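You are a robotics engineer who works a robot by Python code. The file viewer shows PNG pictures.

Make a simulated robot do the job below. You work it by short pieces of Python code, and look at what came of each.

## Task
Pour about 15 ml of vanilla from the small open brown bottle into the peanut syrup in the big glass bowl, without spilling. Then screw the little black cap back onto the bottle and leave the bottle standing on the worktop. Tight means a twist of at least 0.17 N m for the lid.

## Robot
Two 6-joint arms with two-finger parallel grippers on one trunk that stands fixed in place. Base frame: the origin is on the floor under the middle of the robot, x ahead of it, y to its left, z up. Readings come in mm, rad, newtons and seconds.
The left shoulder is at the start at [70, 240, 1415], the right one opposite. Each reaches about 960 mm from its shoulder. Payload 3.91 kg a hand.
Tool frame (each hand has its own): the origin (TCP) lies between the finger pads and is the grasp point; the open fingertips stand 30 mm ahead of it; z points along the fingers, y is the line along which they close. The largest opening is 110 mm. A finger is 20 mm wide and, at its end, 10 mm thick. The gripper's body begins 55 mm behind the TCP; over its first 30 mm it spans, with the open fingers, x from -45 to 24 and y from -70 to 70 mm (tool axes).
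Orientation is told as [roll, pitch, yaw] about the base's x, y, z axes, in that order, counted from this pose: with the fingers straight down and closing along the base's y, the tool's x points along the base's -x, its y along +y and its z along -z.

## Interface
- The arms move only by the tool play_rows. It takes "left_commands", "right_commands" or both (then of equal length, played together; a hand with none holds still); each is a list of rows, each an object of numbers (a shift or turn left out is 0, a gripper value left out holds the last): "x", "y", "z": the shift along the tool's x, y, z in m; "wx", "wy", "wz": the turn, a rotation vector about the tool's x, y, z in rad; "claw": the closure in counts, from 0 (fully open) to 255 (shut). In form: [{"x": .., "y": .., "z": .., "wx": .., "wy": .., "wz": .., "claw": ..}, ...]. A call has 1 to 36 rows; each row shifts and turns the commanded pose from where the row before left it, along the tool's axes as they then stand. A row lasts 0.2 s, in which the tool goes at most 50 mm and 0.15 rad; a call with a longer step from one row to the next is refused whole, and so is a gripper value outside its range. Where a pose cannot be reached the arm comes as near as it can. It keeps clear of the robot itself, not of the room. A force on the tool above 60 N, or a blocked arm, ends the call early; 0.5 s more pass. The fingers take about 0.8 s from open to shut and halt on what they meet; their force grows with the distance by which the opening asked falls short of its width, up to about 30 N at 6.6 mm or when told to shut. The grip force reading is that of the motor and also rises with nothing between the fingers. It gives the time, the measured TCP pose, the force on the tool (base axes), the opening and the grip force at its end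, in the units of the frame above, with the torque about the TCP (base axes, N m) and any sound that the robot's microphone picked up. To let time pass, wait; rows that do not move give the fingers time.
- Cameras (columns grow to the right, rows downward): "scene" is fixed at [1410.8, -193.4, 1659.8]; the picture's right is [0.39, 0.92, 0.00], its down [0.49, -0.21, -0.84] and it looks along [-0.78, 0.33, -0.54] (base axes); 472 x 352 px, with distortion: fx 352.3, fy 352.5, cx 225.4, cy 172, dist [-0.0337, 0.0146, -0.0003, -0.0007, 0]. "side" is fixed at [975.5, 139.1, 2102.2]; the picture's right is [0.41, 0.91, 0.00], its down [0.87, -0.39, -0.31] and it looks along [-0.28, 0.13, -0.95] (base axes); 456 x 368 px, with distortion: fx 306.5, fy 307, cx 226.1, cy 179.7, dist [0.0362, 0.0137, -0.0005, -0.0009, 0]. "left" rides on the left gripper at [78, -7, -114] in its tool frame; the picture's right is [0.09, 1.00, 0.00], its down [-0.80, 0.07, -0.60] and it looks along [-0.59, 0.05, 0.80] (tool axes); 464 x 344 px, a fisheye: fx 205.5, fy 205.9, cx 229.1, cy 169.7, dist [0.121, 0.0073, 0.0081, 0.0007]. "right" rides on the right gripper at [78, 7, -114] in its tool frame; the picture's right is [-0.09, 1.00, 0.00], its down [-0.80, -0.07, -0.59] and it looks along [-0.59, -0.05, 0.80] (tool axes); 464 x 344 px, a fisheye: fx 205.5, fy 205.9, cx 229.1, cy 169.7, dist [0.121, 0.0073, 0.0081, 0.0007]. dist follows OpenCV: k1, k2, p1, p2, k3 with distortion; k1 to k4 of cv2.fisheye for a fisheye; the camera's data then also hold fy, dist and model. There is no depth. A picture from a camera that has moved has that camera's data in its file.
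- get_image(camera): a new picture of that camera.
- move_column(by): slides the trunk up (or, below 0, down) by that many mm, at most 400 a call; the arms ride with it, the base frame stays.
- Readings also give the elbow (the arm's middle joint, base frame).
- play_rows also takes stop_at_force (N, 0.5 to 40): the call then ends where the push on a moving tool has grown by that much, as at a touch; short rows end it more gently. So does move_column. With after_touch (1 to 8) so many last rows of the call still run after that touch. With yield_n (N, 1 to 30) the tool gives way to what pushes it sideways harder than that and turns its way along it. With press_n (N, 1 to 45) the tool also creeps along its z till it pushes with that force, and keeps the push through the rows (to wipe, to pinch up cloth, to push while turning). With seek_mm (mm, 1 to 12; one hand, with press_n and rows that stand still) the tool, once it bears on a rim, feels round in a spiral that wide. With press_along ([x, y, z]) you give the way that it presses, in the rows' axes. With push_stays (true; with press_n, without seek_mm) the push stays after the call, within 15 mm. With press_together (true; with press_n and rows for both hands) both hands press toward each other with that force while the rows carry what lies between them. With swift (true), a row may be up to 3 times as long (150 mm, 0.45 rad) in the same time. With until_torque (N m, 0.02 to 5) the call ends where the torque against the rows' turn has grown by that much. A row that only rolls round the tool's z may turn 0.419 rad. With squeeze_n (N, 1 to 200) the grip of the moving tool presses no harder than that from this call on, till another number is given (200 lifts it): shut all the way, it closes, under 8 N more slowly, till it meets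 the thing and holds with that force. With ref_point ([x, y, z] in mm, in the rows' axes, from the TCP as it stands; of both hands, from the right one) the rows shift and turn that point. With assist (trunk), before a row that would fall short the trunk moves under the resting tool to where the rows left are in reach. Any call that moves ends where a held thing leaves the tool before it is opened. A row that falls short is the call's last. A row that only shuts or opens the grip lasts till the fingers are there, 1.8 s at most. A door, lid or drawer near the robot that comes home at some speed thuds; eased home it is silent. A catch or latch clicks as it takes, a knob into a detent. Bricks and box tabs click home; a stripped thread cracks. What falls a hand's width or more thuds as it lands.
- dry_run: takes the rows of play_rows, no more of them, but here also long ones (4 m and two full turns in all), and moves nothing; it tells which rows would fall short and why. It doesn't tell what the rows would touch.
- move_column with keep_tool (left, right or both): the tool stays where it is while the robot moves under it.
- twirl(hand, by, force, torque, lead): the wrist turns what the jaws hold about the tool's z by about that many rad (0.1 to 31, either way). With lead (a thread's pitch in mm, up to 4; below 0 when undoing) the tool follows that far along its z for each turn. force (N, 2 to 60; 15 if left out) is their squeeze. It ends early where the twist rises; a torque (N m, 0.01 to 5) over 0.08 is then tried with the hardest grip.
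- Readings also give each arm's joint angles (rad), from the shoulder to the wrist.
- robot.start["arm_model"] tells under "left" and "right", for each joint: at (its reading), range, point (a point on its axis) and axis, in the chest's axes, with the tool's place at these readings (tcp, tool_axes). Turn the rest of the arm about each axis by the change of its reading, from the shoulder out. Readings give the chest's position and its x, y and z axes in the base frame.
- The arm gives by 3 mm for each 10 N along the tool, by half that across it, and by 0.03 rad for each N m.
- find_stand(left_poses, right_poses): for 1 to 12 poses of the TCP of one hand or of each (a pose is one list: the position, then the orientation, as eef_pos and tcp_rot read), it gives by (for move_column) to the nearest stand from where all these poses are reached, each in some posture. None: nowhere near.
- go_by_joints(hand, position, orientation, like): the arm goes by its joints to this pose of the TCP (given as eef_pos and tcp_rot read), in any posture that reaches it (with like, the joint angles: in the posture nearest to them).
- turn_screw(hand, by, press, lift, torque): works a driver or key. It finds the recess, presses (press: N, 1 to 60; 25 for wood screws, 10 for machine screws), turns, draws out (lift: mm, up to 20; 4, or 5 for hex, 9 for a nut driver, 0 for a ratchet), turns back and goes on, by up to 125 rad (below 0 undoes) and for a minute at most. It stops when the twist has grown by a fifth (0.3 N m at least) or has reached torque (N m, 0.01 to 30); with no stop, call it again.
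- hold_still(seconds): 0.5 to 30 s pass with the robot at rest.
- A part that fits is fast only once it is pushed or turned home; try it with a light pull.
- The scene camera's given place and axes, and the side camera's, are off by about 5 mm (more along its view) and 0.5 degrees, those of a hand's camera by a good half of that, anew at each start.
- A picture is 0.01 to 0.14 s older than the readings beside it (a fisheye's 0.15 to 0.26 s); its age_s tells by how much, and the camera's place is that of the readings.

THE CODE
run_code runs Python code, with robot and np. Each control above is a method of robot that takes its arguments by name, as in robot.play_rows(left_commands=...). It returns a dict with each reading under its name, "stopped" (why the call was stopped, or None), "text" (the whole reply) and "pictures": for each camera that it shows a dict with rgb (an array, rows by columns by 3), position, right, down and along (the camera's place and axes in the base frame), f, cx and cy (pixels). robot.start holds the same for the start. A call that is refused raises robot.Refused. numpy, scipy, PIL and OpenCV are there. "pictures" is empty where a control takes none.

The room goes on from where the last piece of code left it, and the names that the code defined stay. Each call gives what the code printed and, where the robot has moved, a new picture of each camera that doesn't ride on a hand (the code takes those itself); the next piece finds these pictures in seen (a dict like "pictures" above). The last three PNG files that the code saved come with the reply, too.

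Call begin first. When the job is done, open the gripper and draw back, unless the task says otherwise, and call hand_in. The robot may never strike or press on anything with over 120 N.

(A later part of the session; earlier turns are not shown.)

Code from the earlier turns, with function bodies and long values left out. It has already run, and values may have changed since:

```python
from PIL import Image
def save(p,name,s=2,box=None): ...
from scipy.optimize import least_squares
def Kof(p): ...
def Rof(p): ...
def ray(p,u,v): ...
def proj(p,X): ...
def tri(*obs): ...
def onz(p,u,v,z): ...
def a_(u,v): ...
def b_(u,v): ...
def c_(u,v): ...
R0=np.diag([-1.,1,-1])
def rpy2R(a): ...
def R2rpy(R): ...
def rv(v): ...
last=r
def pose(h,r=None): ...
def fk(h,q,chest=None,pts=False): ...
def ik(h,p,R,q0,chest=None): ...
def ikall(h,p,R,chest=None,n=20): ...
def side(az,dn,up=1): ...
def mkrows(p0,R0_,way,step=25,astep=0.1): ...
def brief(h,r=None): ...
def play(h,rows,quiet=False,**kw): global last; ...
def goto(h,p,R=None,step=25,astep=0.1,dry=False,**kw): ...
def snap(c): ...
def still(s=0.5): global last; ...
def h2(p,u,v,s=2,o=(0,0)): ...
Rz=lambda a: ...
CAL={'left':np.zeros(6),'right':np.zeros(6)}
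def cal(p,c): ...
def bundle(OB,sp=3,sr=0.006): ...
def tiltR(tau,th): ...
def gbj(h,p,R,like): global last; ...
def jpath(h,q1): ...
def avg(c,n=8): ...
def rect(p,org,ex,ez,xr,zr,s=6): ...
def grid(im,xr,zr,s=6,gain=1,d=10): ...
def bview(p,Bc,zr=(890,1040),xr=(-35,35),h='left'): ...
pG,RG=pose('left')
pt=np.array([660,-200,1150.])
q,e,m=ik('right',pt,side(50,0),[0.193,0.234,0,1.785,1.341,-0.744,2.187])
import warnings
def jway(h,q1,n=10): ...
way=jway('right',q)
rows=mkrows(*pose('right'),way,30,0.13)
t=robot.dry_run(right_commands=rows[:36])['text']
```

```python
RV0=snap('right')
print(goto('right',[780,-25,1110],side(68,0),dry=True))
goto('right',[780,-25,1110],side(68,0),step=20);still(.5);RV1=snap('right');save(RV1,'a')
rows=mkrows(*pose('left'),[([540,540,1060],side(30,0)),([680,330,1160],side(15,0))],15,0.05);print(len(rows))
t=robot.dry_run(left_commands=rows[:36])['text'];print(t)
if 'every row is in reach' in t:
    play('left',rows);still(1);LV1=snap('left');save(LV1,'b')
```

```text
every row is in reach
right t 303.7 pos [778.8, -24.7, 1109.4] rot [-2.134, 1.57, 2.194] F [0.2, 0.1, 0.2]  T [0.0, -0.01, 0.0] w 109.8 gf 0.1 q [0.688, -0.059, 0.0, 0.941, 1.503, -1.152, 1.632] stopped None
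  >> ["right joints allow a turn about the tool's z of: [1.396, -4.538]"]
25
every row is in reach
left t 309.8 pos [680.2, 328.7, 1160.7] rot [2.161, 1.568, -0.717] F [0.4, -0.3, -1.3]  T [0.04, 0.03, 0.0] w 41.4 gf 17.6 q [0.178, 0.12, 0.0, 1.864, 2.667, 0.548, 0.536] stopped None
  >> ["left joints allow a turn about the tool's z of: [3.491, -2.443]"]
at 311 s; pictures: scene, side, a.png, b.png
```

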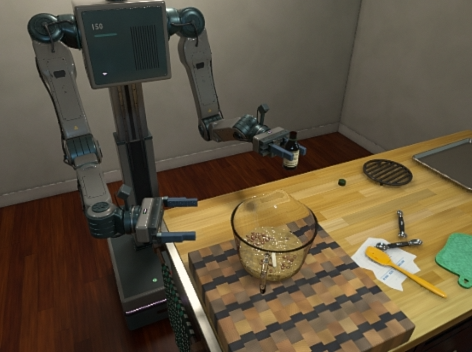

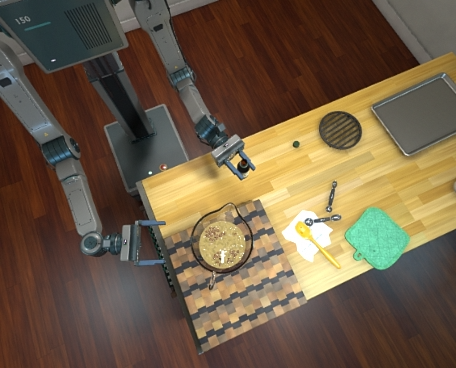

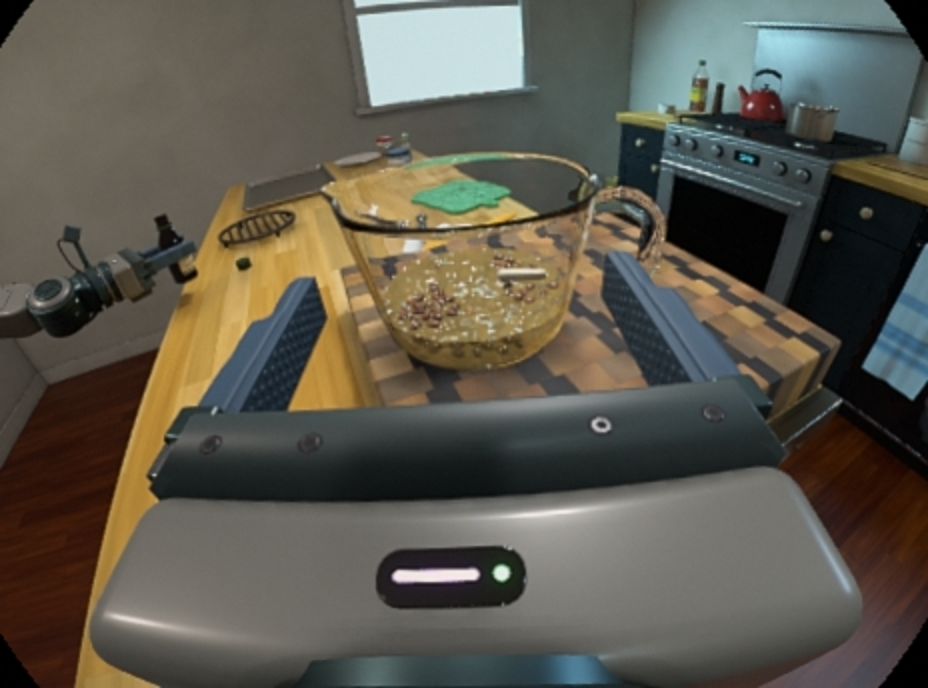

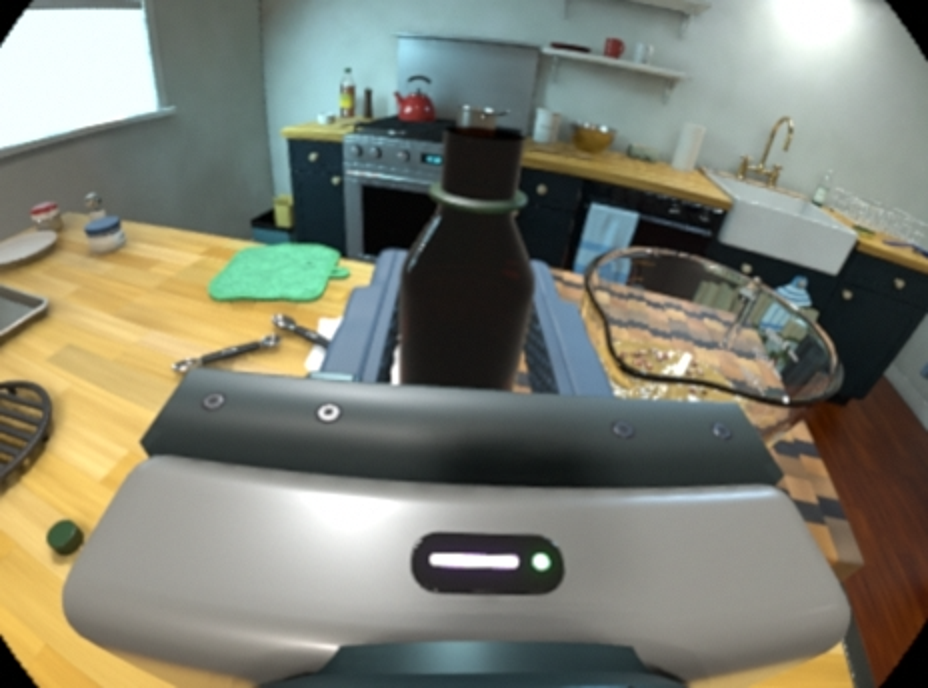

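```python
LV1c=cal(LV1,CAL['left'])
pts=[h2(RV1,*q) for q in [(400,228),(450,230),(500,226),(550,216),(590,195),(560,160),(510,154),(450,156)]]+[h2(LV1c,*q) for q in [(588,275),(620,251),(660,251),(720,268),(780,300),(830,352),(837,380),(810,402)]]+[a_(305,330),a_(561,345),a_(430,425),a_(350,403),a_(520,410),b_(184,482),b_(368,485),b_(275,579),b_(215,555),b_(340,552)]
def f(x): return [np.linalg.norm(onz(*p,x[2])[:2]-x[:2])-x[3] for p in pts]
s=least_squares(f,[862,173,1100,97],loss='soft_l1',f_scale=3);print(s.x,s.fun.round(1));RIM=s.x
print('spout',tri(h2(RV1,324,187),h2(LV1c,622,368)))
print('stick',tri(h2(RV1,521,273),h2(LV1c,682,366),a_(432,450),b_(278,528)))
sp=[h2(RV1,*q) for q in [(381,305),(420,262),(480,250),(540,258),(565,290)]]+[b_(*q) for q in [(207,495),(346,492),(276,424),(278,564)]]
def f(x): return [np.linalg.norm(onz(*p,x[2])[:2]-x[:2])-x[3] for p in sp]
s=least_squares(f,[862,173,1020,80],loss='soft_l1',f_scale=3);print(s.x,s.fun.round(1))
save(RV1,'a',5,(150,60,350,200))
```

```text
[ 857.434  173.862 1101.721  101.191] [-5.  -0.1  2.9  4.9  4.1  7.2  6.2  7.3 -3.4 -3.2 -2.5 -6.6 -8.  -4.5  0.   2.8  3.6 -0.8 -1.2  3.6 -1.7 -4.7 -0.   1.3 -1.7  1.6]
spout (array([ 758.331,  251.156, 1100.839]), [2.4, 2.4])
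stick (array([ 899.655,  156.097, 1017.288]), [3.0, 2.1, 2.4, 2.6])
[ 862.227  173.048 1006.154   81.775] [ 1.8 -0.2 -1.7  3.7  0.9 -0.7  0.  -0.6 -2.2]
at 311 s; pictures: a.png
```

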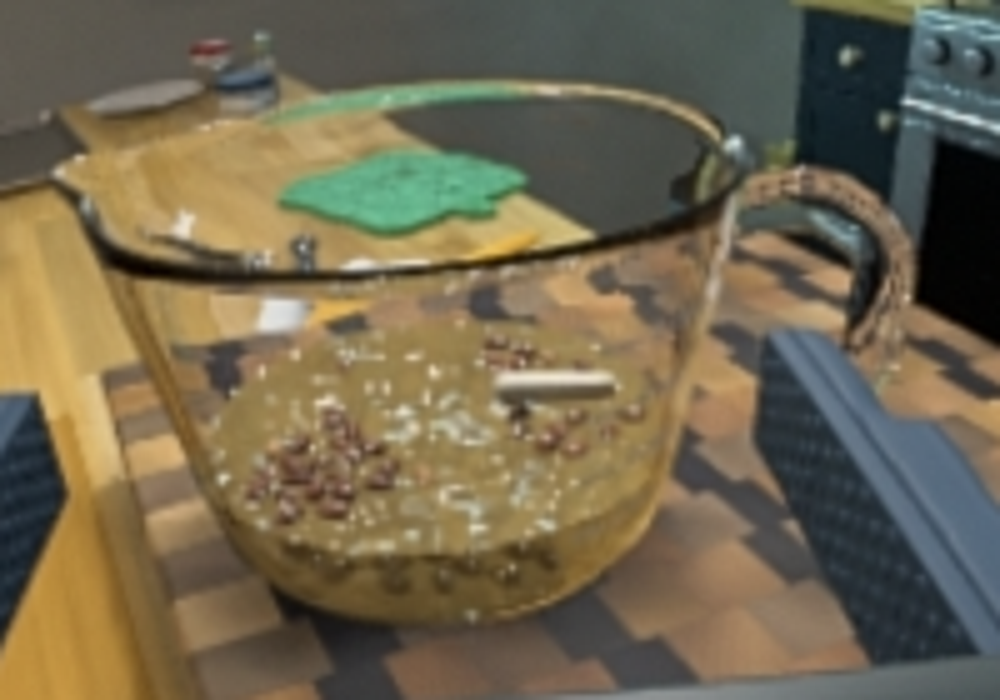

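```python
PM=np.array([815,115,1222.]);RM=side(12,0)
print(ik('left',PM,RM,last['left_joint angles']))
rows=mkrows(*pose('left'),[([720,270,1200],side(15,0)),(PM,RM)],12,0.05);print(len(rows))
t=robot.dry_run(left_commands=rows[:36])['text'];print(t)
if 'every row is in reach' in t:
    play('left',rows);still(2);M0=avg('right',12);save(M0,'a')
    im=bview(M0,pose('left')[0],zr=(1150,1300),h='right')
    Image.fromarray(np.hstack([grid(im,(-35,35),(1150,1300),gain=g) for g in (1,4)])).save('b.png')
```

```text
(array([ 0.558, -0.341,  0.   ,  1.408,  2.218,  0.481,  0.556]), np.float64(5.115422099526755e-09), np.float64(0.06074491699128287))
23
left hand would fall short: row 15, 16, 17, 18, 19, 20, 21, 22, 23 (row 15: the arm would meet the robot's body; short by 4.0 mm and 0.0 rad; the last pose is in reach with the trunk moved by -250.0 mm; with assist the robot looks for a place from which the rows are in reach)
at 311 s; pictures: scene, side
```

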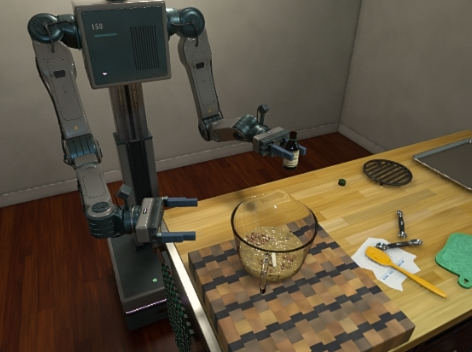

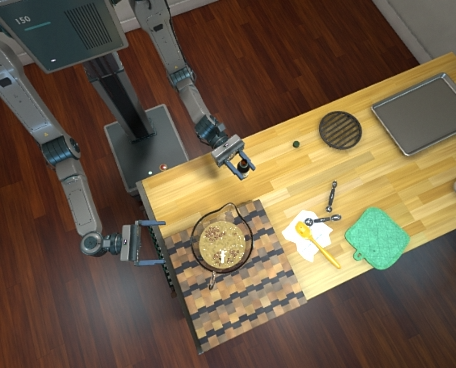

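```python
MO=np.array([58.,0,0])  # mouth centre in tool frame
def pourpose(th,azp,tau,mouth_xy,ztcp):
    R=tiltR(tau,th)@side(azp,0);d=np.array([np.cos(np.radians(tau)),np.sin(np.radians(tau))])
    p=np.r_[np.array(mouth_xy)-58*d,ztcp];return p,R
def zt(th): return np.interp(th,[0,45,80,130],[1185,1180,1155,1155])
def dry(h,way,step=200,astep=.3):
    rows=mkrows(*pose(h),way,step,astep);return len(rows),robot.dry_run(**{h+'_commands':rows})['text']
for azp,tau,m in [(10,-35,(852,180)),(10,-45,(852,180)),(10,-60,(852,180)),(5,-45,(855,185)),(15,-45,(855,185))]:
    way=[pourpose(th,azp,tau,m,zt(th)) for th in range(0,111,10)]
    print(azp,tau,dry('left',way))
    q=np.array(last['left_joint angles'])
    for i,(p,R) in enumerate(way):
        q,e,mm=ik('left',p,R,q)
        if i in(0,4,8,9,11): print('    ',i*10,q,round(e,3))
def P6(p,R): return [float(v) for v in np.r_[p,R2rpy(R)]]
for xy in [(660,85),(680,120),(690,150),(690,60)]:
    print(xy,robot.find_stand(left_poses=[P6([*xy,1035],R0),P6([*xy,1065],R0)])['text'],'|',robot.find_stand(right_poses=[P6([*xy,962],side(72,1))])['text'])
```

```text
10 -35 (12, 'every row is in reach')
     0 [ 0.486 -0.126  0.     1.48   2.563  0.435  0.421] 0.0
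     40 [ 0.628 -0.166  0.     1.479  2.654  1.055 -0.215] 0.0
     80 [ 0.814 -0.217  0.     1.182  2.388  1.445 -0.544] 0.0
     90 [ 0.872 -0.228  0.     1.072  2.312  1.523 -0.613] 0.0
     110 [ 1.001 -0.241  0.     0.792  2.169  1.646 -0.721] 0.0
10 -45 (12, 'every row is in reach')
     0 [ 0.501 -0.108  0.     1.458  2.574  0.429  0.429] 0.0
     40 [ 0.606 -0.148  0.     1.47   2.642  0.933 -0.263] 0.0
     80 [ 0.733 -0.213  0.     1.26   2.343  1.243 -0.657] 0.0
     90 [ 0.772 -0.229  0.     1.187  2.254  1.306 -0.745] 0.0
     110 [ 0.851 -0.252  0.     1.012  2.071  1.41  -0.9  ] 0.0
10 -60 (12, 'every row is in reach')
     0 [ 0.529 -0.085  0.     1.414  2.579  0.415  0.449] 0.0
     40 [ 0.58  -0.114  0.     1.434  2.63   0.716 -0.293] 0.0
     80 [ 0.626 -0.172  0.     1.334  2.363  0.885 -0.77 ] 0.0
     90 [ 0.643 -0.187  0.     1.305  2.282  0.921 -0.882] 0.0
     110 [ 0.672 -0.215  0.     1.234  2.105  0.974 -1.087] 0.0
5 -45 (12, 'every row is in reach')
     0 [ 0.502 -0.062  0.     1.46   2.838  0.402  0.226] 0.0
     40 [ 0.622 -0.106  0.     1.475  2.793  0.976 -0.335] 0.0
     80 [ 0.765 -0.186  0.     1.246  2.447  1.308 -0.692] 0.0
     90 [ 0.809 -0.204  0.     1.164  2.348  1.372 -0.77 ] 0.0
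     110 [ 0.898 -0.231  0.     0.963  2.148  1.475 -0.905] 0.0
15 -45 (12, 'every row is in reach')
     0 [ 0.517 -0.129  0.     1.428  2.353  0.465  0.616] 0.0
     40 [ 0.607 -0.163  0.     1.438  2.505  0.889 -0.174] 0.0
     80 [ 0.716 -0.218  0.     1.249  2.255  1.171 -0.61 ] 0.0
     90 [ 0.751 -0.231  0.     1.185  2.177  1.231 -0.707] 0.0
     110 [ 0.82  -0.251  0.     1.034  2.011  1.332 -0.884] 0.0
(660, 85) by: 0.0 | by: -500.0
(680, 120) by: 0.0 | by: -600.0
(690, 150) by: 0.0 | by: -700.0
(690, 60) by: 0.0 | by: -300.0
at 311 s; pictures: scene, side
```

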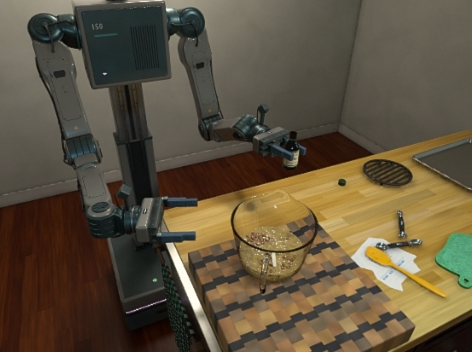

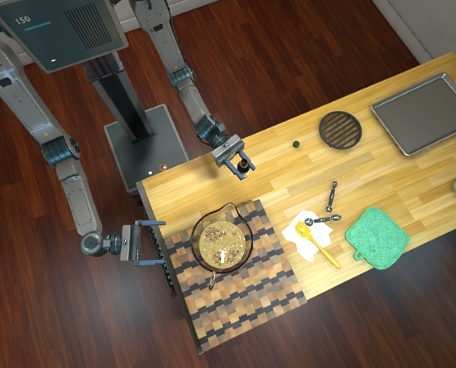

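```python
AZ,TAU,MXY=10,-35,(852,180)
PM=np.array([812,208,1215.]);RM=side(11,0)
way=[([740,270,1200],side(13,0)),(PM,RM)]
print(dry('left',way,30))
if 'every' in dry('left',way,30)[1]:
    play('left',mkrows(*pose('left'),way,12,0.05));still(2);M0=avg('right',12);save(M0,'a')
    im=bview(M0,pose('left')[0],zr=(1150,1300),h='right')
    Image.fromarray(np.hstack([grid(im,(-35,35),(1150,1300),gain=g) for g in (1,4)])).save('b.png')
```

```text
(8, 'every row is in reach')
left t 315.2 pos [810.2, 207.2, 1215.5] rot [-0.629, 1.566, 2.702] F [0.2, -0.3, -0.8]  T [0.0, 0.0, 0.0] w 41.4 gf 17.5 q [0.522, -0.155, 0.0, 1.518, 2.571, 0.51, 0.37] stopped None
  >> ["left joints allow a turn about the tool's z of: [3.316, -2.618]"]
at 317 s; pictures: scene, side, a.png, b.png
```

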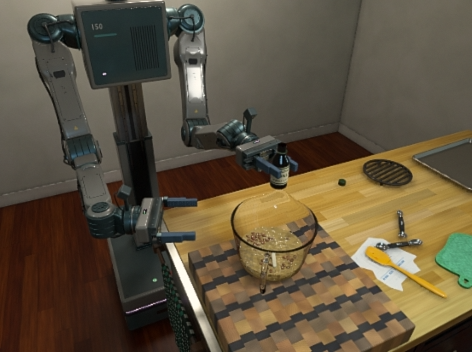

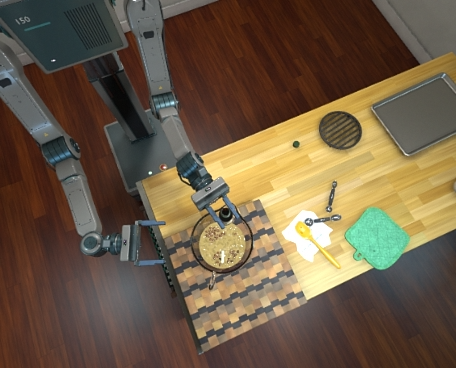

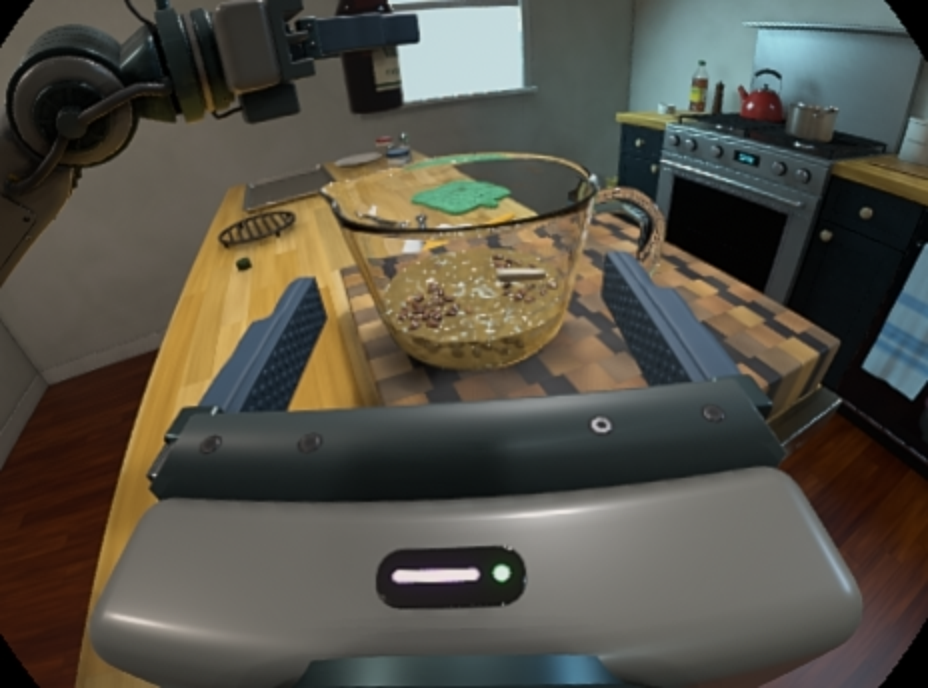

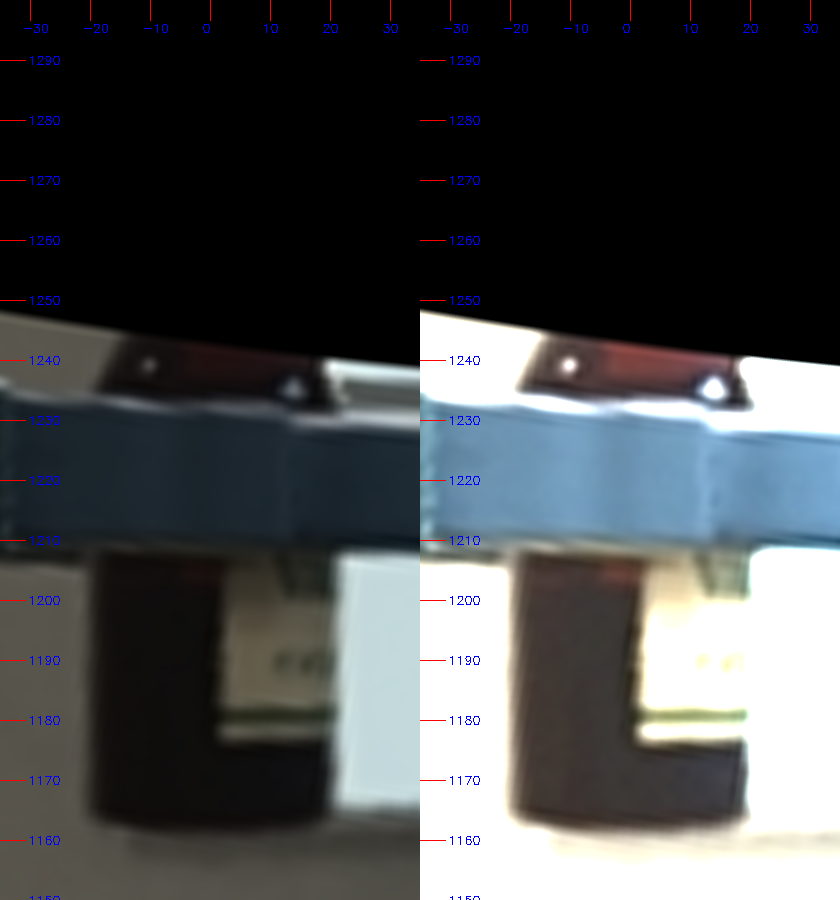

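```python
PRV=np.array([735,15,1130.]);RRV=side(67,-6)
t=dry('right',[(PRV,RRV)],20);print(t)
if 'every' in t[1]:
    goto('right',PRV,RRV,step=12);still(1);M0=avg('right',16);save(M0,'a');M0p=pose('left')
    im=bview(M0,M0p[0],zr=(1150,1300),h='right')
    Image.fromarray(np.hstack([grid(im,(-35,35),(1150,1300),gain=g) for g in (1,4)])).save('b.png')
WL=[]
def weigh(n,tag):
    v=[still(30)['left_mean force'][2] for k in range(n)];WL.append((tag,last['clock'],v));print(tag,v,'mean',round(np.mean(v),4),'+-',round(.029/np.sqrt(n),4));return v
weigh(4,'up0')
```

```text
(4, 'every row is in reach')
right t 319.6 pos [734.0, 16.6, 1128.5] rot [-3.13, 1.465, 1.183] F [-0.1, 0.3, -0.1]  T [-0.03, -0.03, 0.02] w 109.8 gf 0.1 q [0.545, -0.145, 0.0, 1.171, 1.492, -1.103, 1.681] stopped None
  >> ["right joints allow a turn about the tool's z of: [1.222, -4.538]"]
up0 [-1.18, -1.26, -1.22, -1.18] mean -1.21 +- 0.0145
at 441 s; pictures: scene, side, a.png, b.png
```

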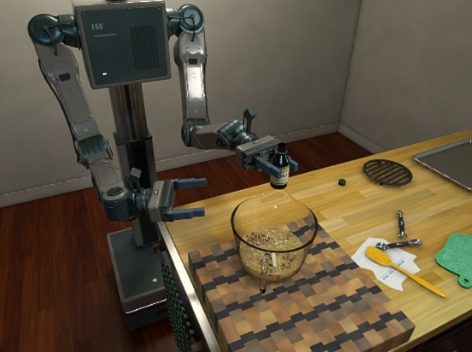

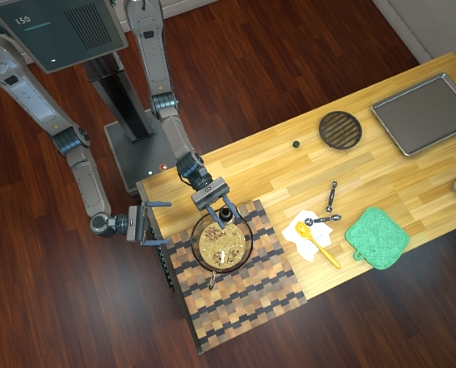

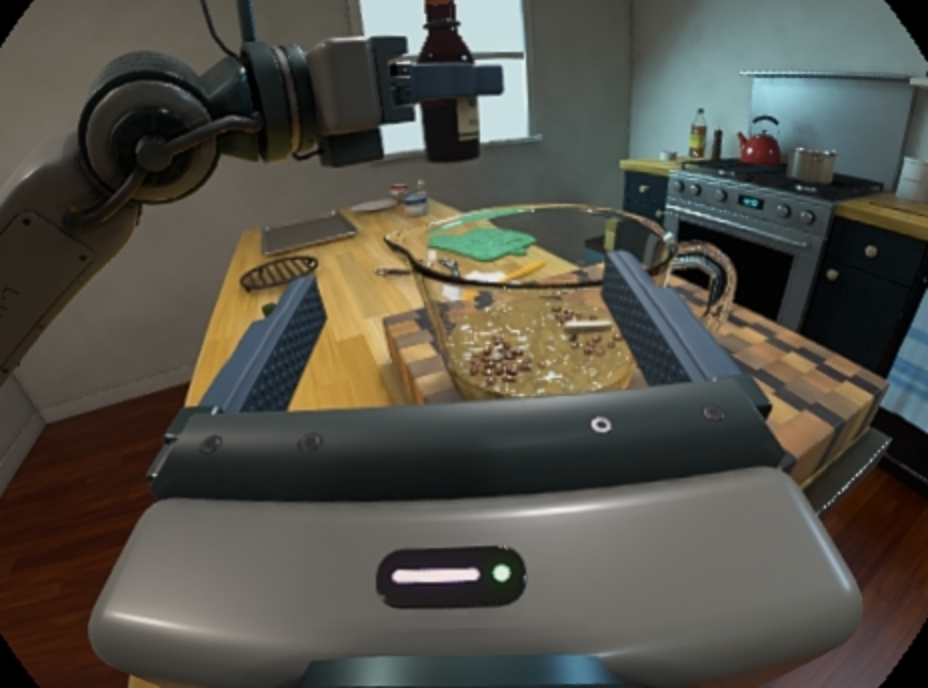

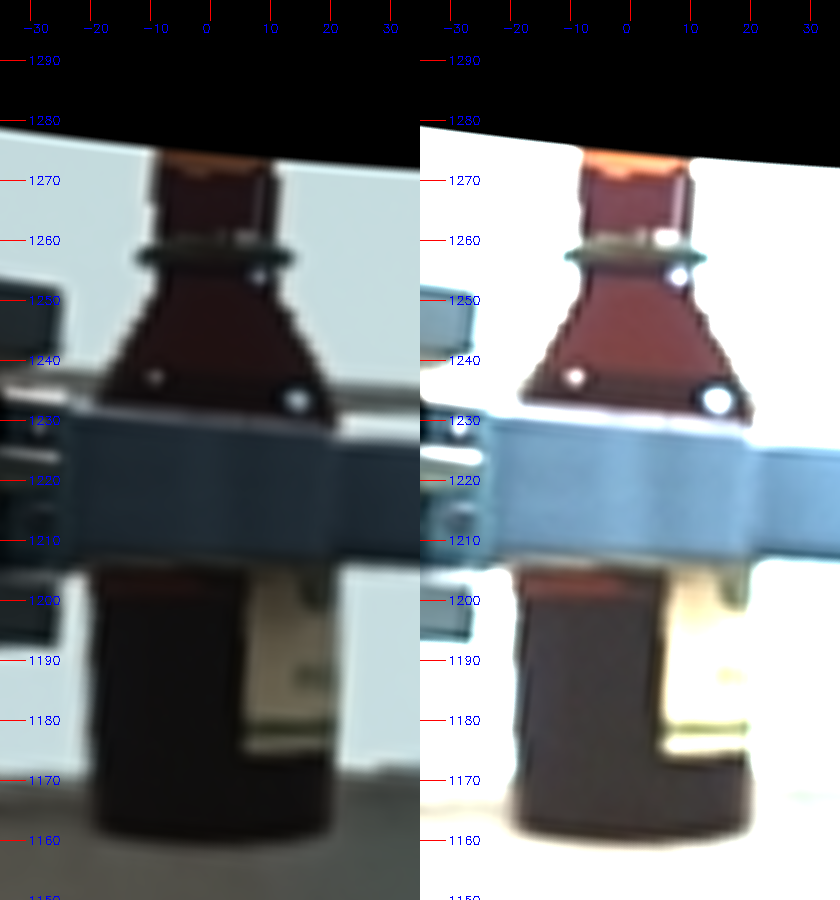

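```python
def keep(th,r=19.,rn=8.8,zb=3.):
    z=np.arange(zb,111,.25)+.125;rr=np.interp(z,[0,69,89,111],[r,r,rn,rn]);t=np.radians(th)
    # liquid where u (toward low side) > u0(z)
    u0=rn-(111-z)*np.cos(t)/np.sin(t);u0=np.clip(u0,-rr,rr)
    return np.sum(rr**2*np.arccos(u0/rr)-u0*np.sqrt(rr**2-u0**2))*.25/1000
for r_,rn in ((18,8),(19,8.8),(20,9.7)):
    print(r_,'V0',round(np.pi*r_**2*36/1000,1),[(th,float(round(keep(th,r_,rn),1))) for th in range(76,96,2)])
weigh(8,'up0')
```

```text
18 V0 36.6 [(76, 62.5), (78, 56.8), (80, 50.4), (82, 43.7), (84, 36.8), (86, 29.9), (88, 23.2), (90, 16.9), (92, 11.2), (94, 6.3)]
19 V0 40.8 [(76, 66.8), (78, 60.3), (80, 53.3), (82, 46.1), (84, 38.8), (86, 31.6), (88, 24.6), (90, 18.0), (92, 12.0), (94, 6.8)]
20 V0 45.2 [(76, 70.6), (78, 63.5), (80, 55.9), (82, 48.2), (84, 40.5), (86, 33.0), (88, 25.7), (90, 18.8), (92, 12.6), (94, 7.2)]
up0 [-1.25, -1.26, -1.2, -1.22, -1.24, -1.19, -1.23, -1.22] mean -1.2262 +- 0.0103
at 681 s; pictures: scene, side
```

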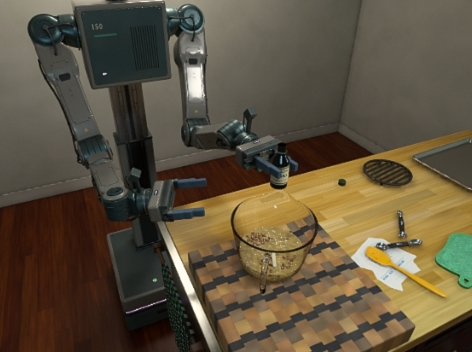

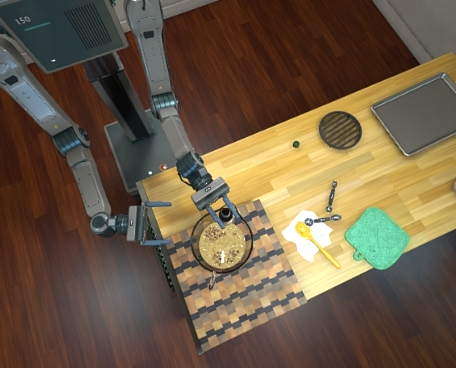

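```python
def tilt():
    p,R=pose('left');a=R@RG.T@np.array([0,0,1.]);return round(float(np.degrees(np.arccos(a[2]))),2),(p+58*a).round(1)
def pp(th): return pourpose(th,AZ,TAU,MXY,zt(th))
way=[pp(th) for th in (0,10,20,30,40,50,60,68)]
t=dry('left',way+[pp(80),pp(90),pp(100)],100,.1);print(t)
if 'every' in t[1]:
    play('left',mkrows(*pose('left'),way,8,0.04));still(2);print(tilt(),last['chest position'])
    save(avg('right',4),'a');save(snap('left'),'b')
```

```text
(22, 'every row is in reach')
left t 689.1 pos [804.8, 215.1, 1162.6] rot [-0.789, 0.395, 2.523] F [-0.8, -0.5, -1.5]  T [-0.04, 0.01, -0.01] w 41.0 gf 17.7 q [0.742, -0.206, 0.0, 1.33, 2.48, 1.349, -0.469] stopped None
  >> ["left joints allow a turn about the tool's z of: [2.443, -3.316]"]
(67.48, array([ 848.5,  184.3, 1185. ])) [5.8, 0.2, 1414.0]
at 691 s; pictures: scene, side, a.png, b.png
```

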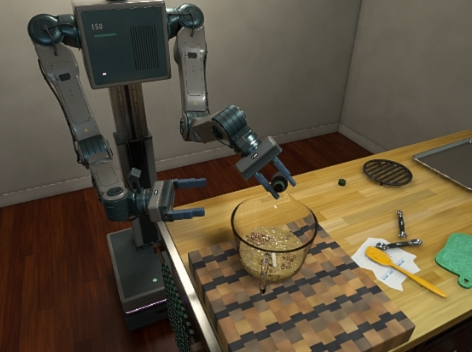

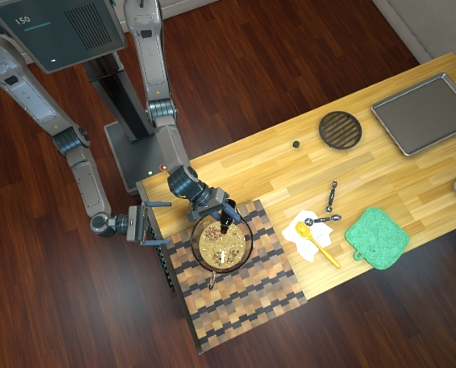

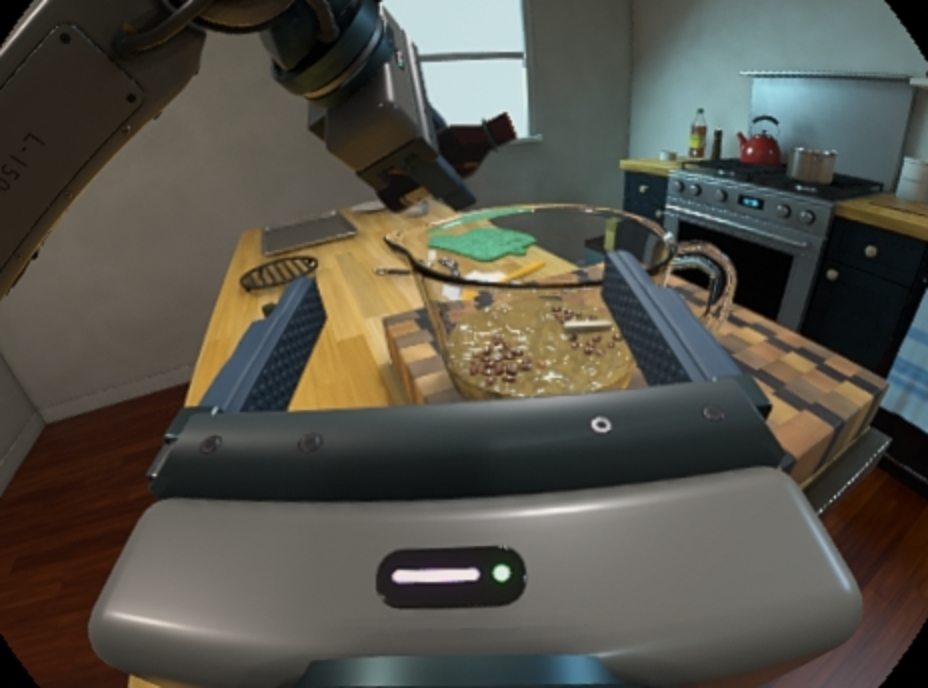

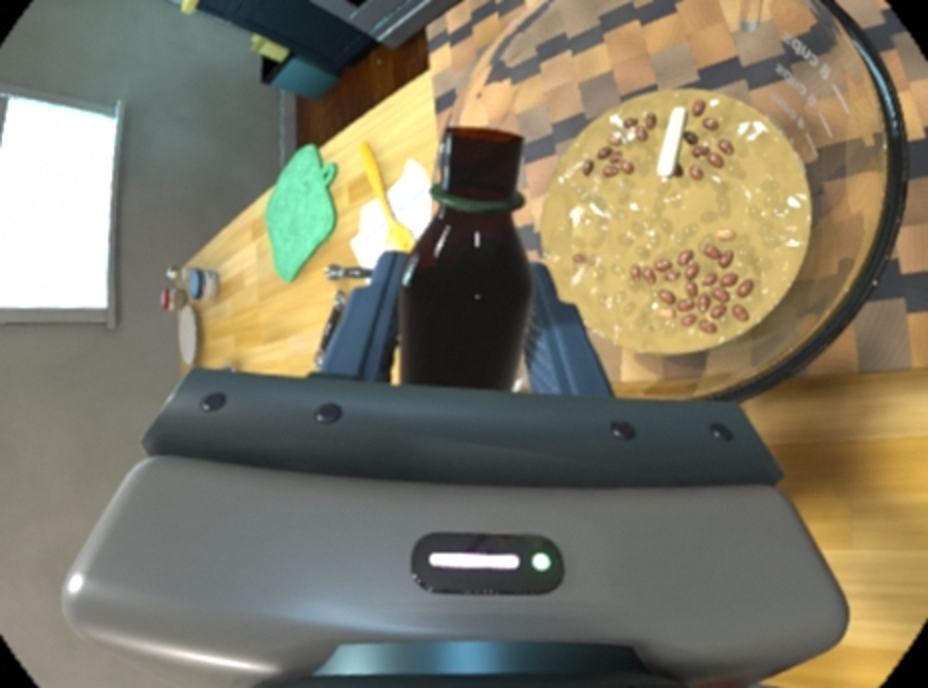

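```python
AX=np.array([-np.sin(np.radians(TAU)),np.cos(np.radians(TAU)),0])
def tip(d,n=2,extra=0):
    p,R=pose('left');w=R.T@AX*np.radians(d)/n
    play('left',[dict(wx=float(w[0]),wy=float(w[1]),wz=float(w[2])) for k in range(n)]+[{}]*extra,quiet=True)
def strip(fr,name='a',s=2):
    L=np.hstack([f[0]['rgb'][30:190,200:420] for f in fr]);Rr=np.hstack([f[1]['rgb'][40:200,160:380] for f in fr]);save(np.vstack([L,Rr]),name,s)
def both(): return snap('left'),snap('right')
goto('left',*pp(75),step=4,astep=.02);still(1);fr=[both()];print(tilt())
goto('left',*pp(78),step=3,astep=.015);still(1);print(tilt())
tip(1.5);still(1);fr.append(both());print(tilt())
tip(1.5);still(1);fr.append(both());print(tilt())
strip(fr)
```

```text
left t 693.0 pos [805.3, 212.0, 1158.5] rot [-0.785, 0.263, 2.53] F [-0.1, -0.1, -0.5]  T [0.0, -0.02, -0.02] w 41.0 gf 17.1 q [0.782, -0.218, 0.0, 1.255, 2.419, 1.417, -0.518] stopped None
  >> ["left joints allow a turn about the tool's z of: [2.443, -3.491]"]
(75.04, array([ 850.3,  180. , 1174.2]))
left t 695.1 pos [805.2, 213.5, 1155.7] rot [-0.789, 0.213, 2.531] F [-0.3, -0.4, -1.2]  T [0.0, 0.0, 0.01] w 41.0 gf 17.2 q [0.794, -0.222, 0.0, 1.229, 2.395, 1.436, -0.539] stopped None
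  >> ["left joints allow a turn about the tool's z of: [2.443, -3.491]"]
(78.02, array([ 851.7,  181.6, 1167.2]))
(79.68, array([ 851. ,  181.3, 1166. ]))
(81.18, array([ 851.6,  181.1, 1164.5]))
at 700 s; pictures: scene, side, a.png
```

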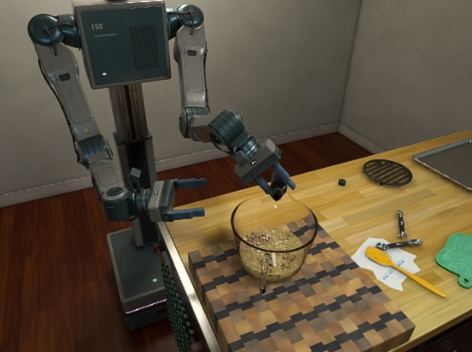

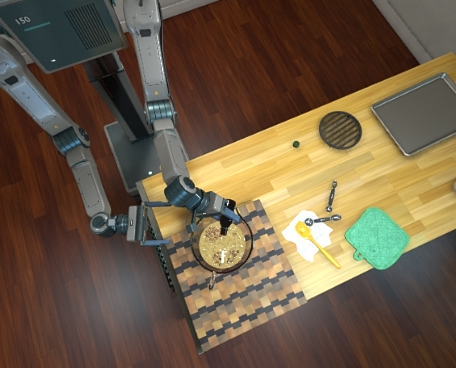

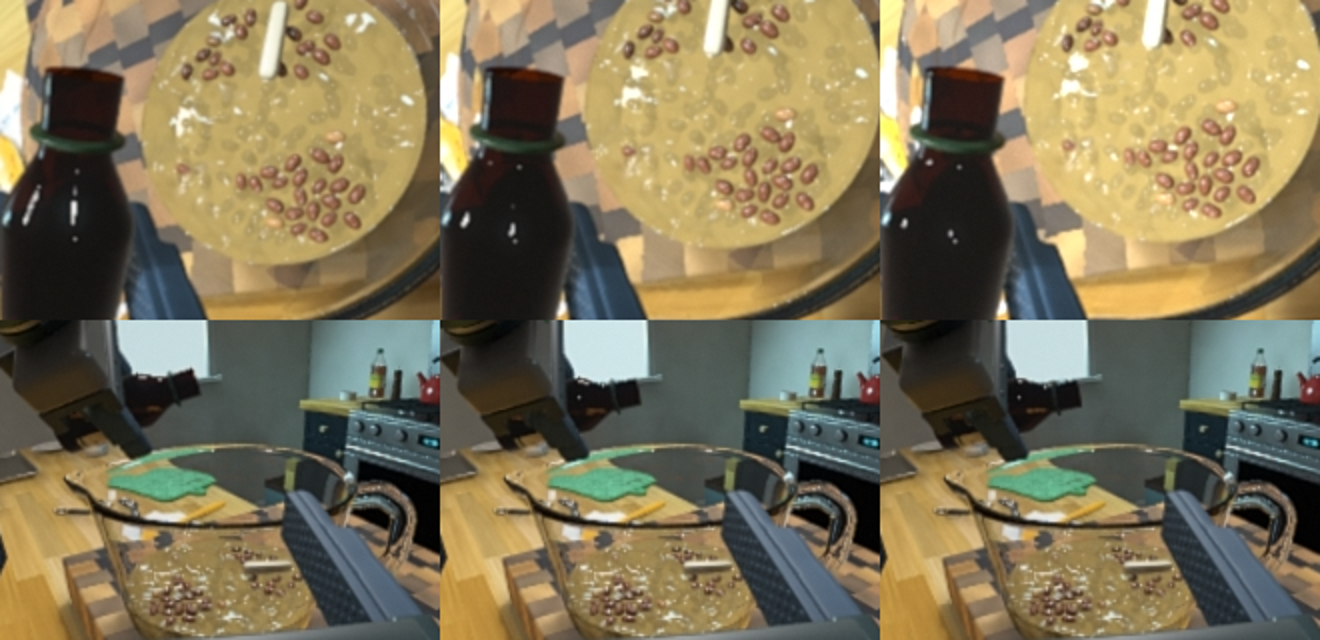

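```python
fr=[]
for k in range(3):
    tip(1.0);still(1);fr.append(both());print(last['clock'],tilt())
strip(fr)
save(np.clip(fr[-1][0]['rgb'].astype(float)*3,0,255).astype(np.uint8),'b',6,(195,50,300,160))
```

```text
701.5 (82.43, array([ 851.3,  180.9, 1163.2]))
703.4 (83.29, array([ 851.8,  180.7, 1162.6]))
705.5 (84.44, array([ 853.2,  180.3, 1160.4]))
at 705 s; pictures: scene, side, a.png, b.png
```

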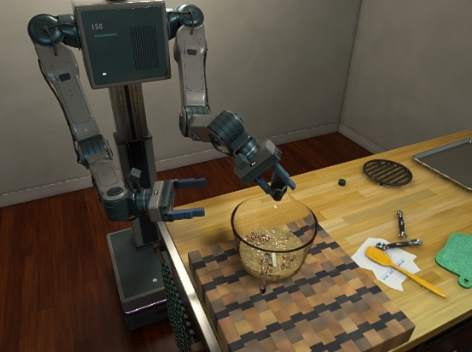

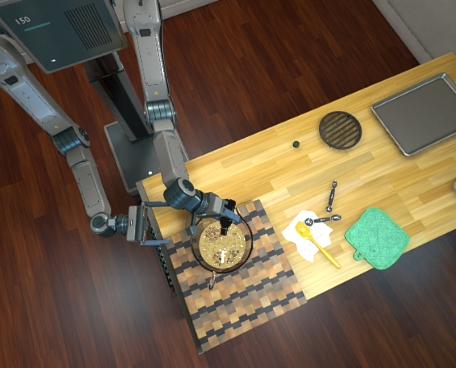

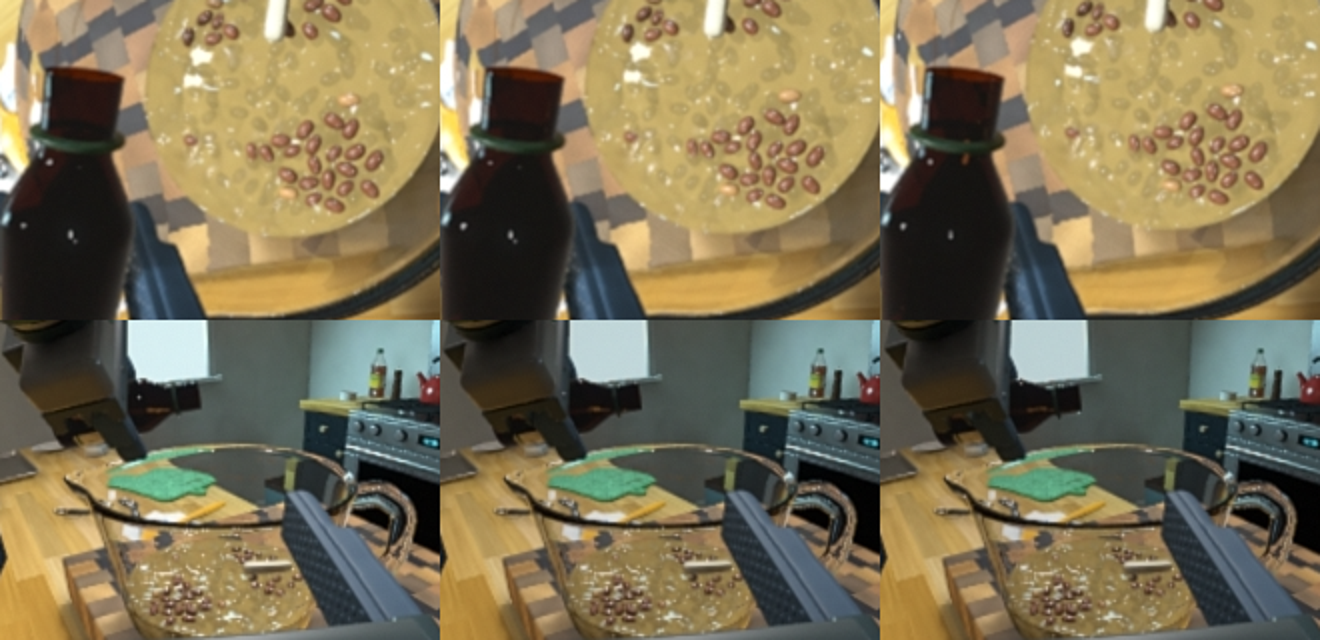

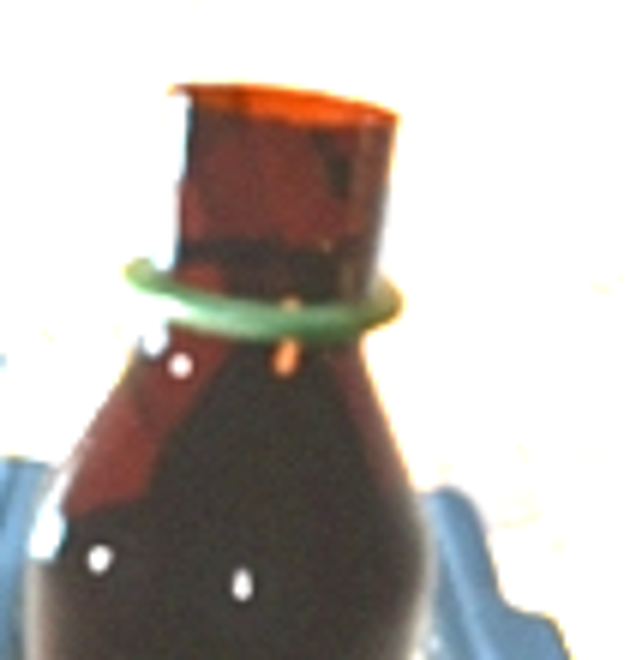

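```python
def watch(n=3,dt=.7):
    fr=[]
    for k in range(n):
        still(dt);fr.append(both());print(last['clock'],tilt())
    strip(fr);save(np.clip(fr[-1][0]['rgb'].astype(float)*1.6,0,255).astype(np.uint8),'b',4,(195,20,400,160));return fr
tip(1.0);fr=watch()
```

```text
707.2 (85.3, array([ 852.8,  180.1, 1159.4]))
708.1 (85.3, array([ 852.5,  179.7, 1161. ]))
709.1 (85.3, array([ 852.5,  179.7, 1161. ]))
at 709 s; pictures: scene, side, a.png, b.png
```

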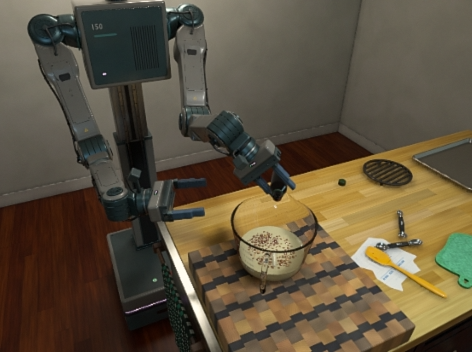

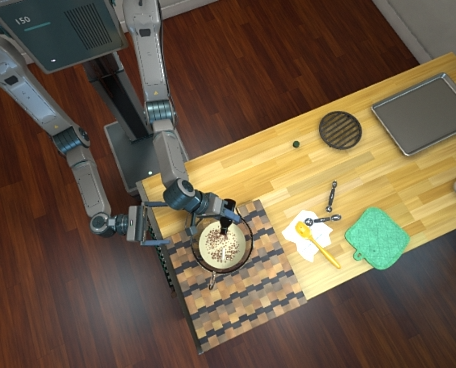

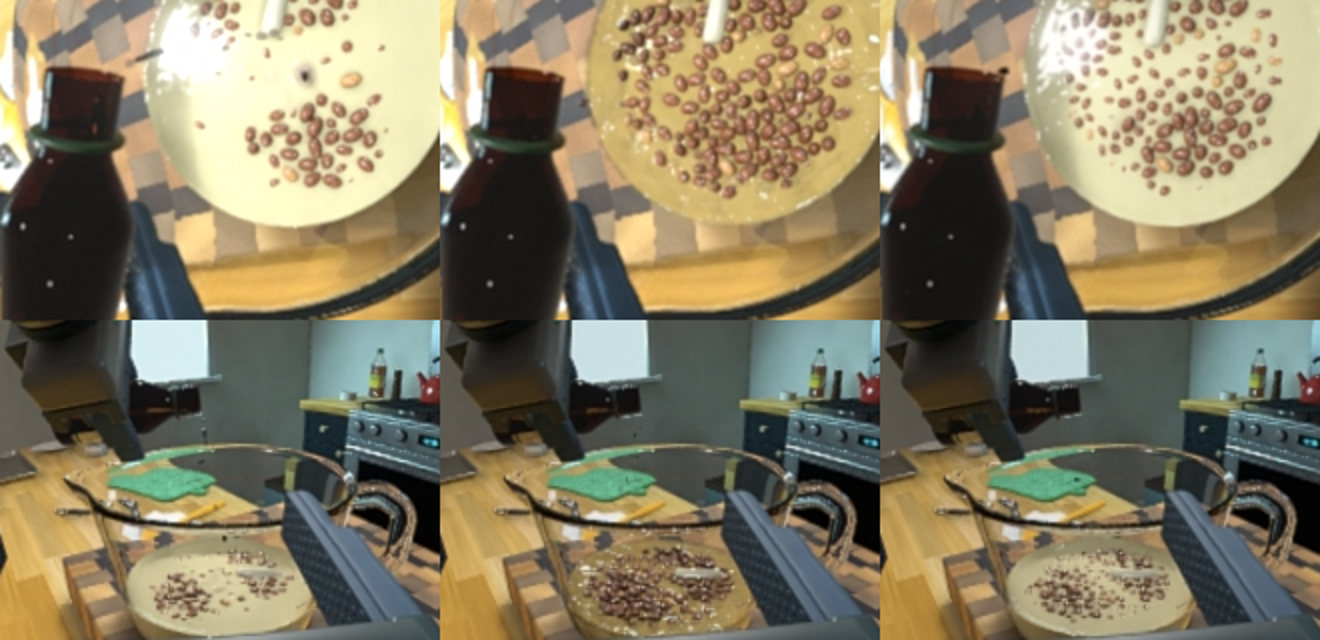

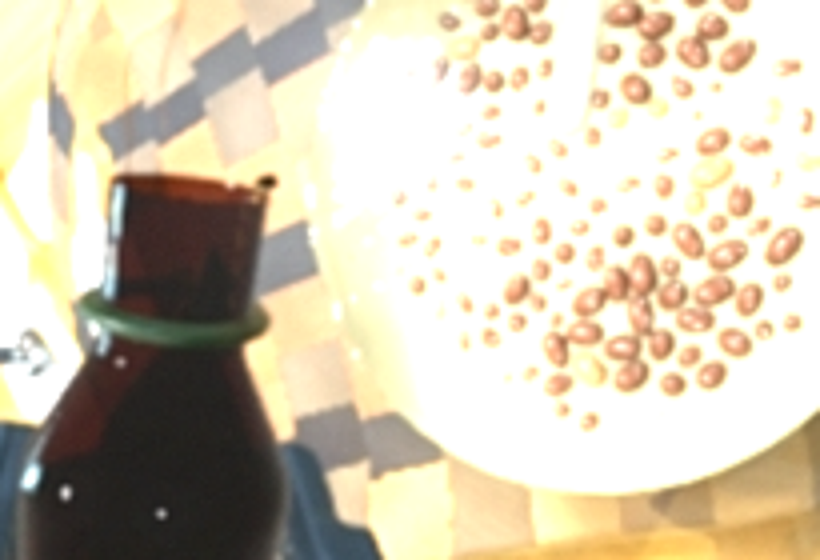

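```python
tip(2.0,4);fr=[]
for dt in (.5,2,4):
    still(dt);fr.append(both());print(last['clock'],tilt())
strip(fr,'a')
tip(-8,4);still(2);print(last['clock'],tilt());fr2=[both()]
way=[pp(th) for th in (70,60,50,40,30,20,10)]+[(PM,RM)]
play('left',mkrows(*pose('left'),way,8,0.05));still(3)
def level(name='b'):
    M=avg('right',16);p=pose('left')[0];z0=p[2]
    im=bview(M,p,zr=(z0-65,z0+5),h='right');im0=bview(M0,M0p[0],zr=(M0p[0][2]-65,M0p[0][2]+5),h='right')
    Image.fromarray(np.hstack([grid(i,(-35,35),(-65,5),gain=4,d=5) for i in (im0,im)])).save(name+'.png')
    out=[]
    for i in (im0,im):
        red=(i[:,6*21:6*32,0]-i[:,6*21:6*32,1]).mean(1);g=i[:,6*28:6*40,1].mean(1);zs=5-np.arange(len(red))/6
        lo=np.median(red[(zs<-40)&(zs>-48)]);sel=(zs<-10.5)&(zs>-45);hi=red[sel].max();k=np.where(sel&(red>(lo+hi)/2))[0].max()
        gl=np.median(g[(zs<-42)&(zs>-50)]);gh=np.median(g[zs<-60]);kb=np.where((zs<-45)&(g>(gl+gh)/2))[0].min()
        out.append(zs[k]-zs[kb]);print('level',round(zs[k],2),'base',round(zs[kb],2),'lo/hi',lo,hi)
    d=out[0]-out[1];print('drop mm',round(d,2),'ml r=18,19,20',[round(np.pi*r*r*d/1000,1) for r in (18,19,20)]);return M
M1=level();save(M1,'c')
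```

```text
714.1 (87.19, array([ 852.2,  179.9, 1158.8]))
716.3 (87.19, array([ 852.2,  179.9, 1158.8]))
720.6 (87.19, array([ 852.2,  179.9, 1158.8]))
723.9 (79.57, array([ 852.2,  180.5, 1166.9]))
left t 731.0 pos [811.9, 210.1, 1215.5] rot [1.688, 1.562, -1.263] F [0.2, -0.4, -1.1]  T [-0.01, -0.01, 0.0] w 41.0 gf 17.1 q [0.522, -0.148, 0.0, 1.513, 2.573, 0.499, 0.386] stopped None
  >> ["left joints allow a turn about the tool's z of: [3.316, -2.618]"]
level -15.33 base -56.83 lo/hi 1.149377 10.675397
level -21.0 base -57.67 lo/hi 1.2495098 15.1643715
drop mm 4.83 ml r=18,19,20 [np.float64(4.9), np.float64(5.5), np.float64(6.1)]
at 734 s; pictures: scene, side, a.png, b.png, c.png
```

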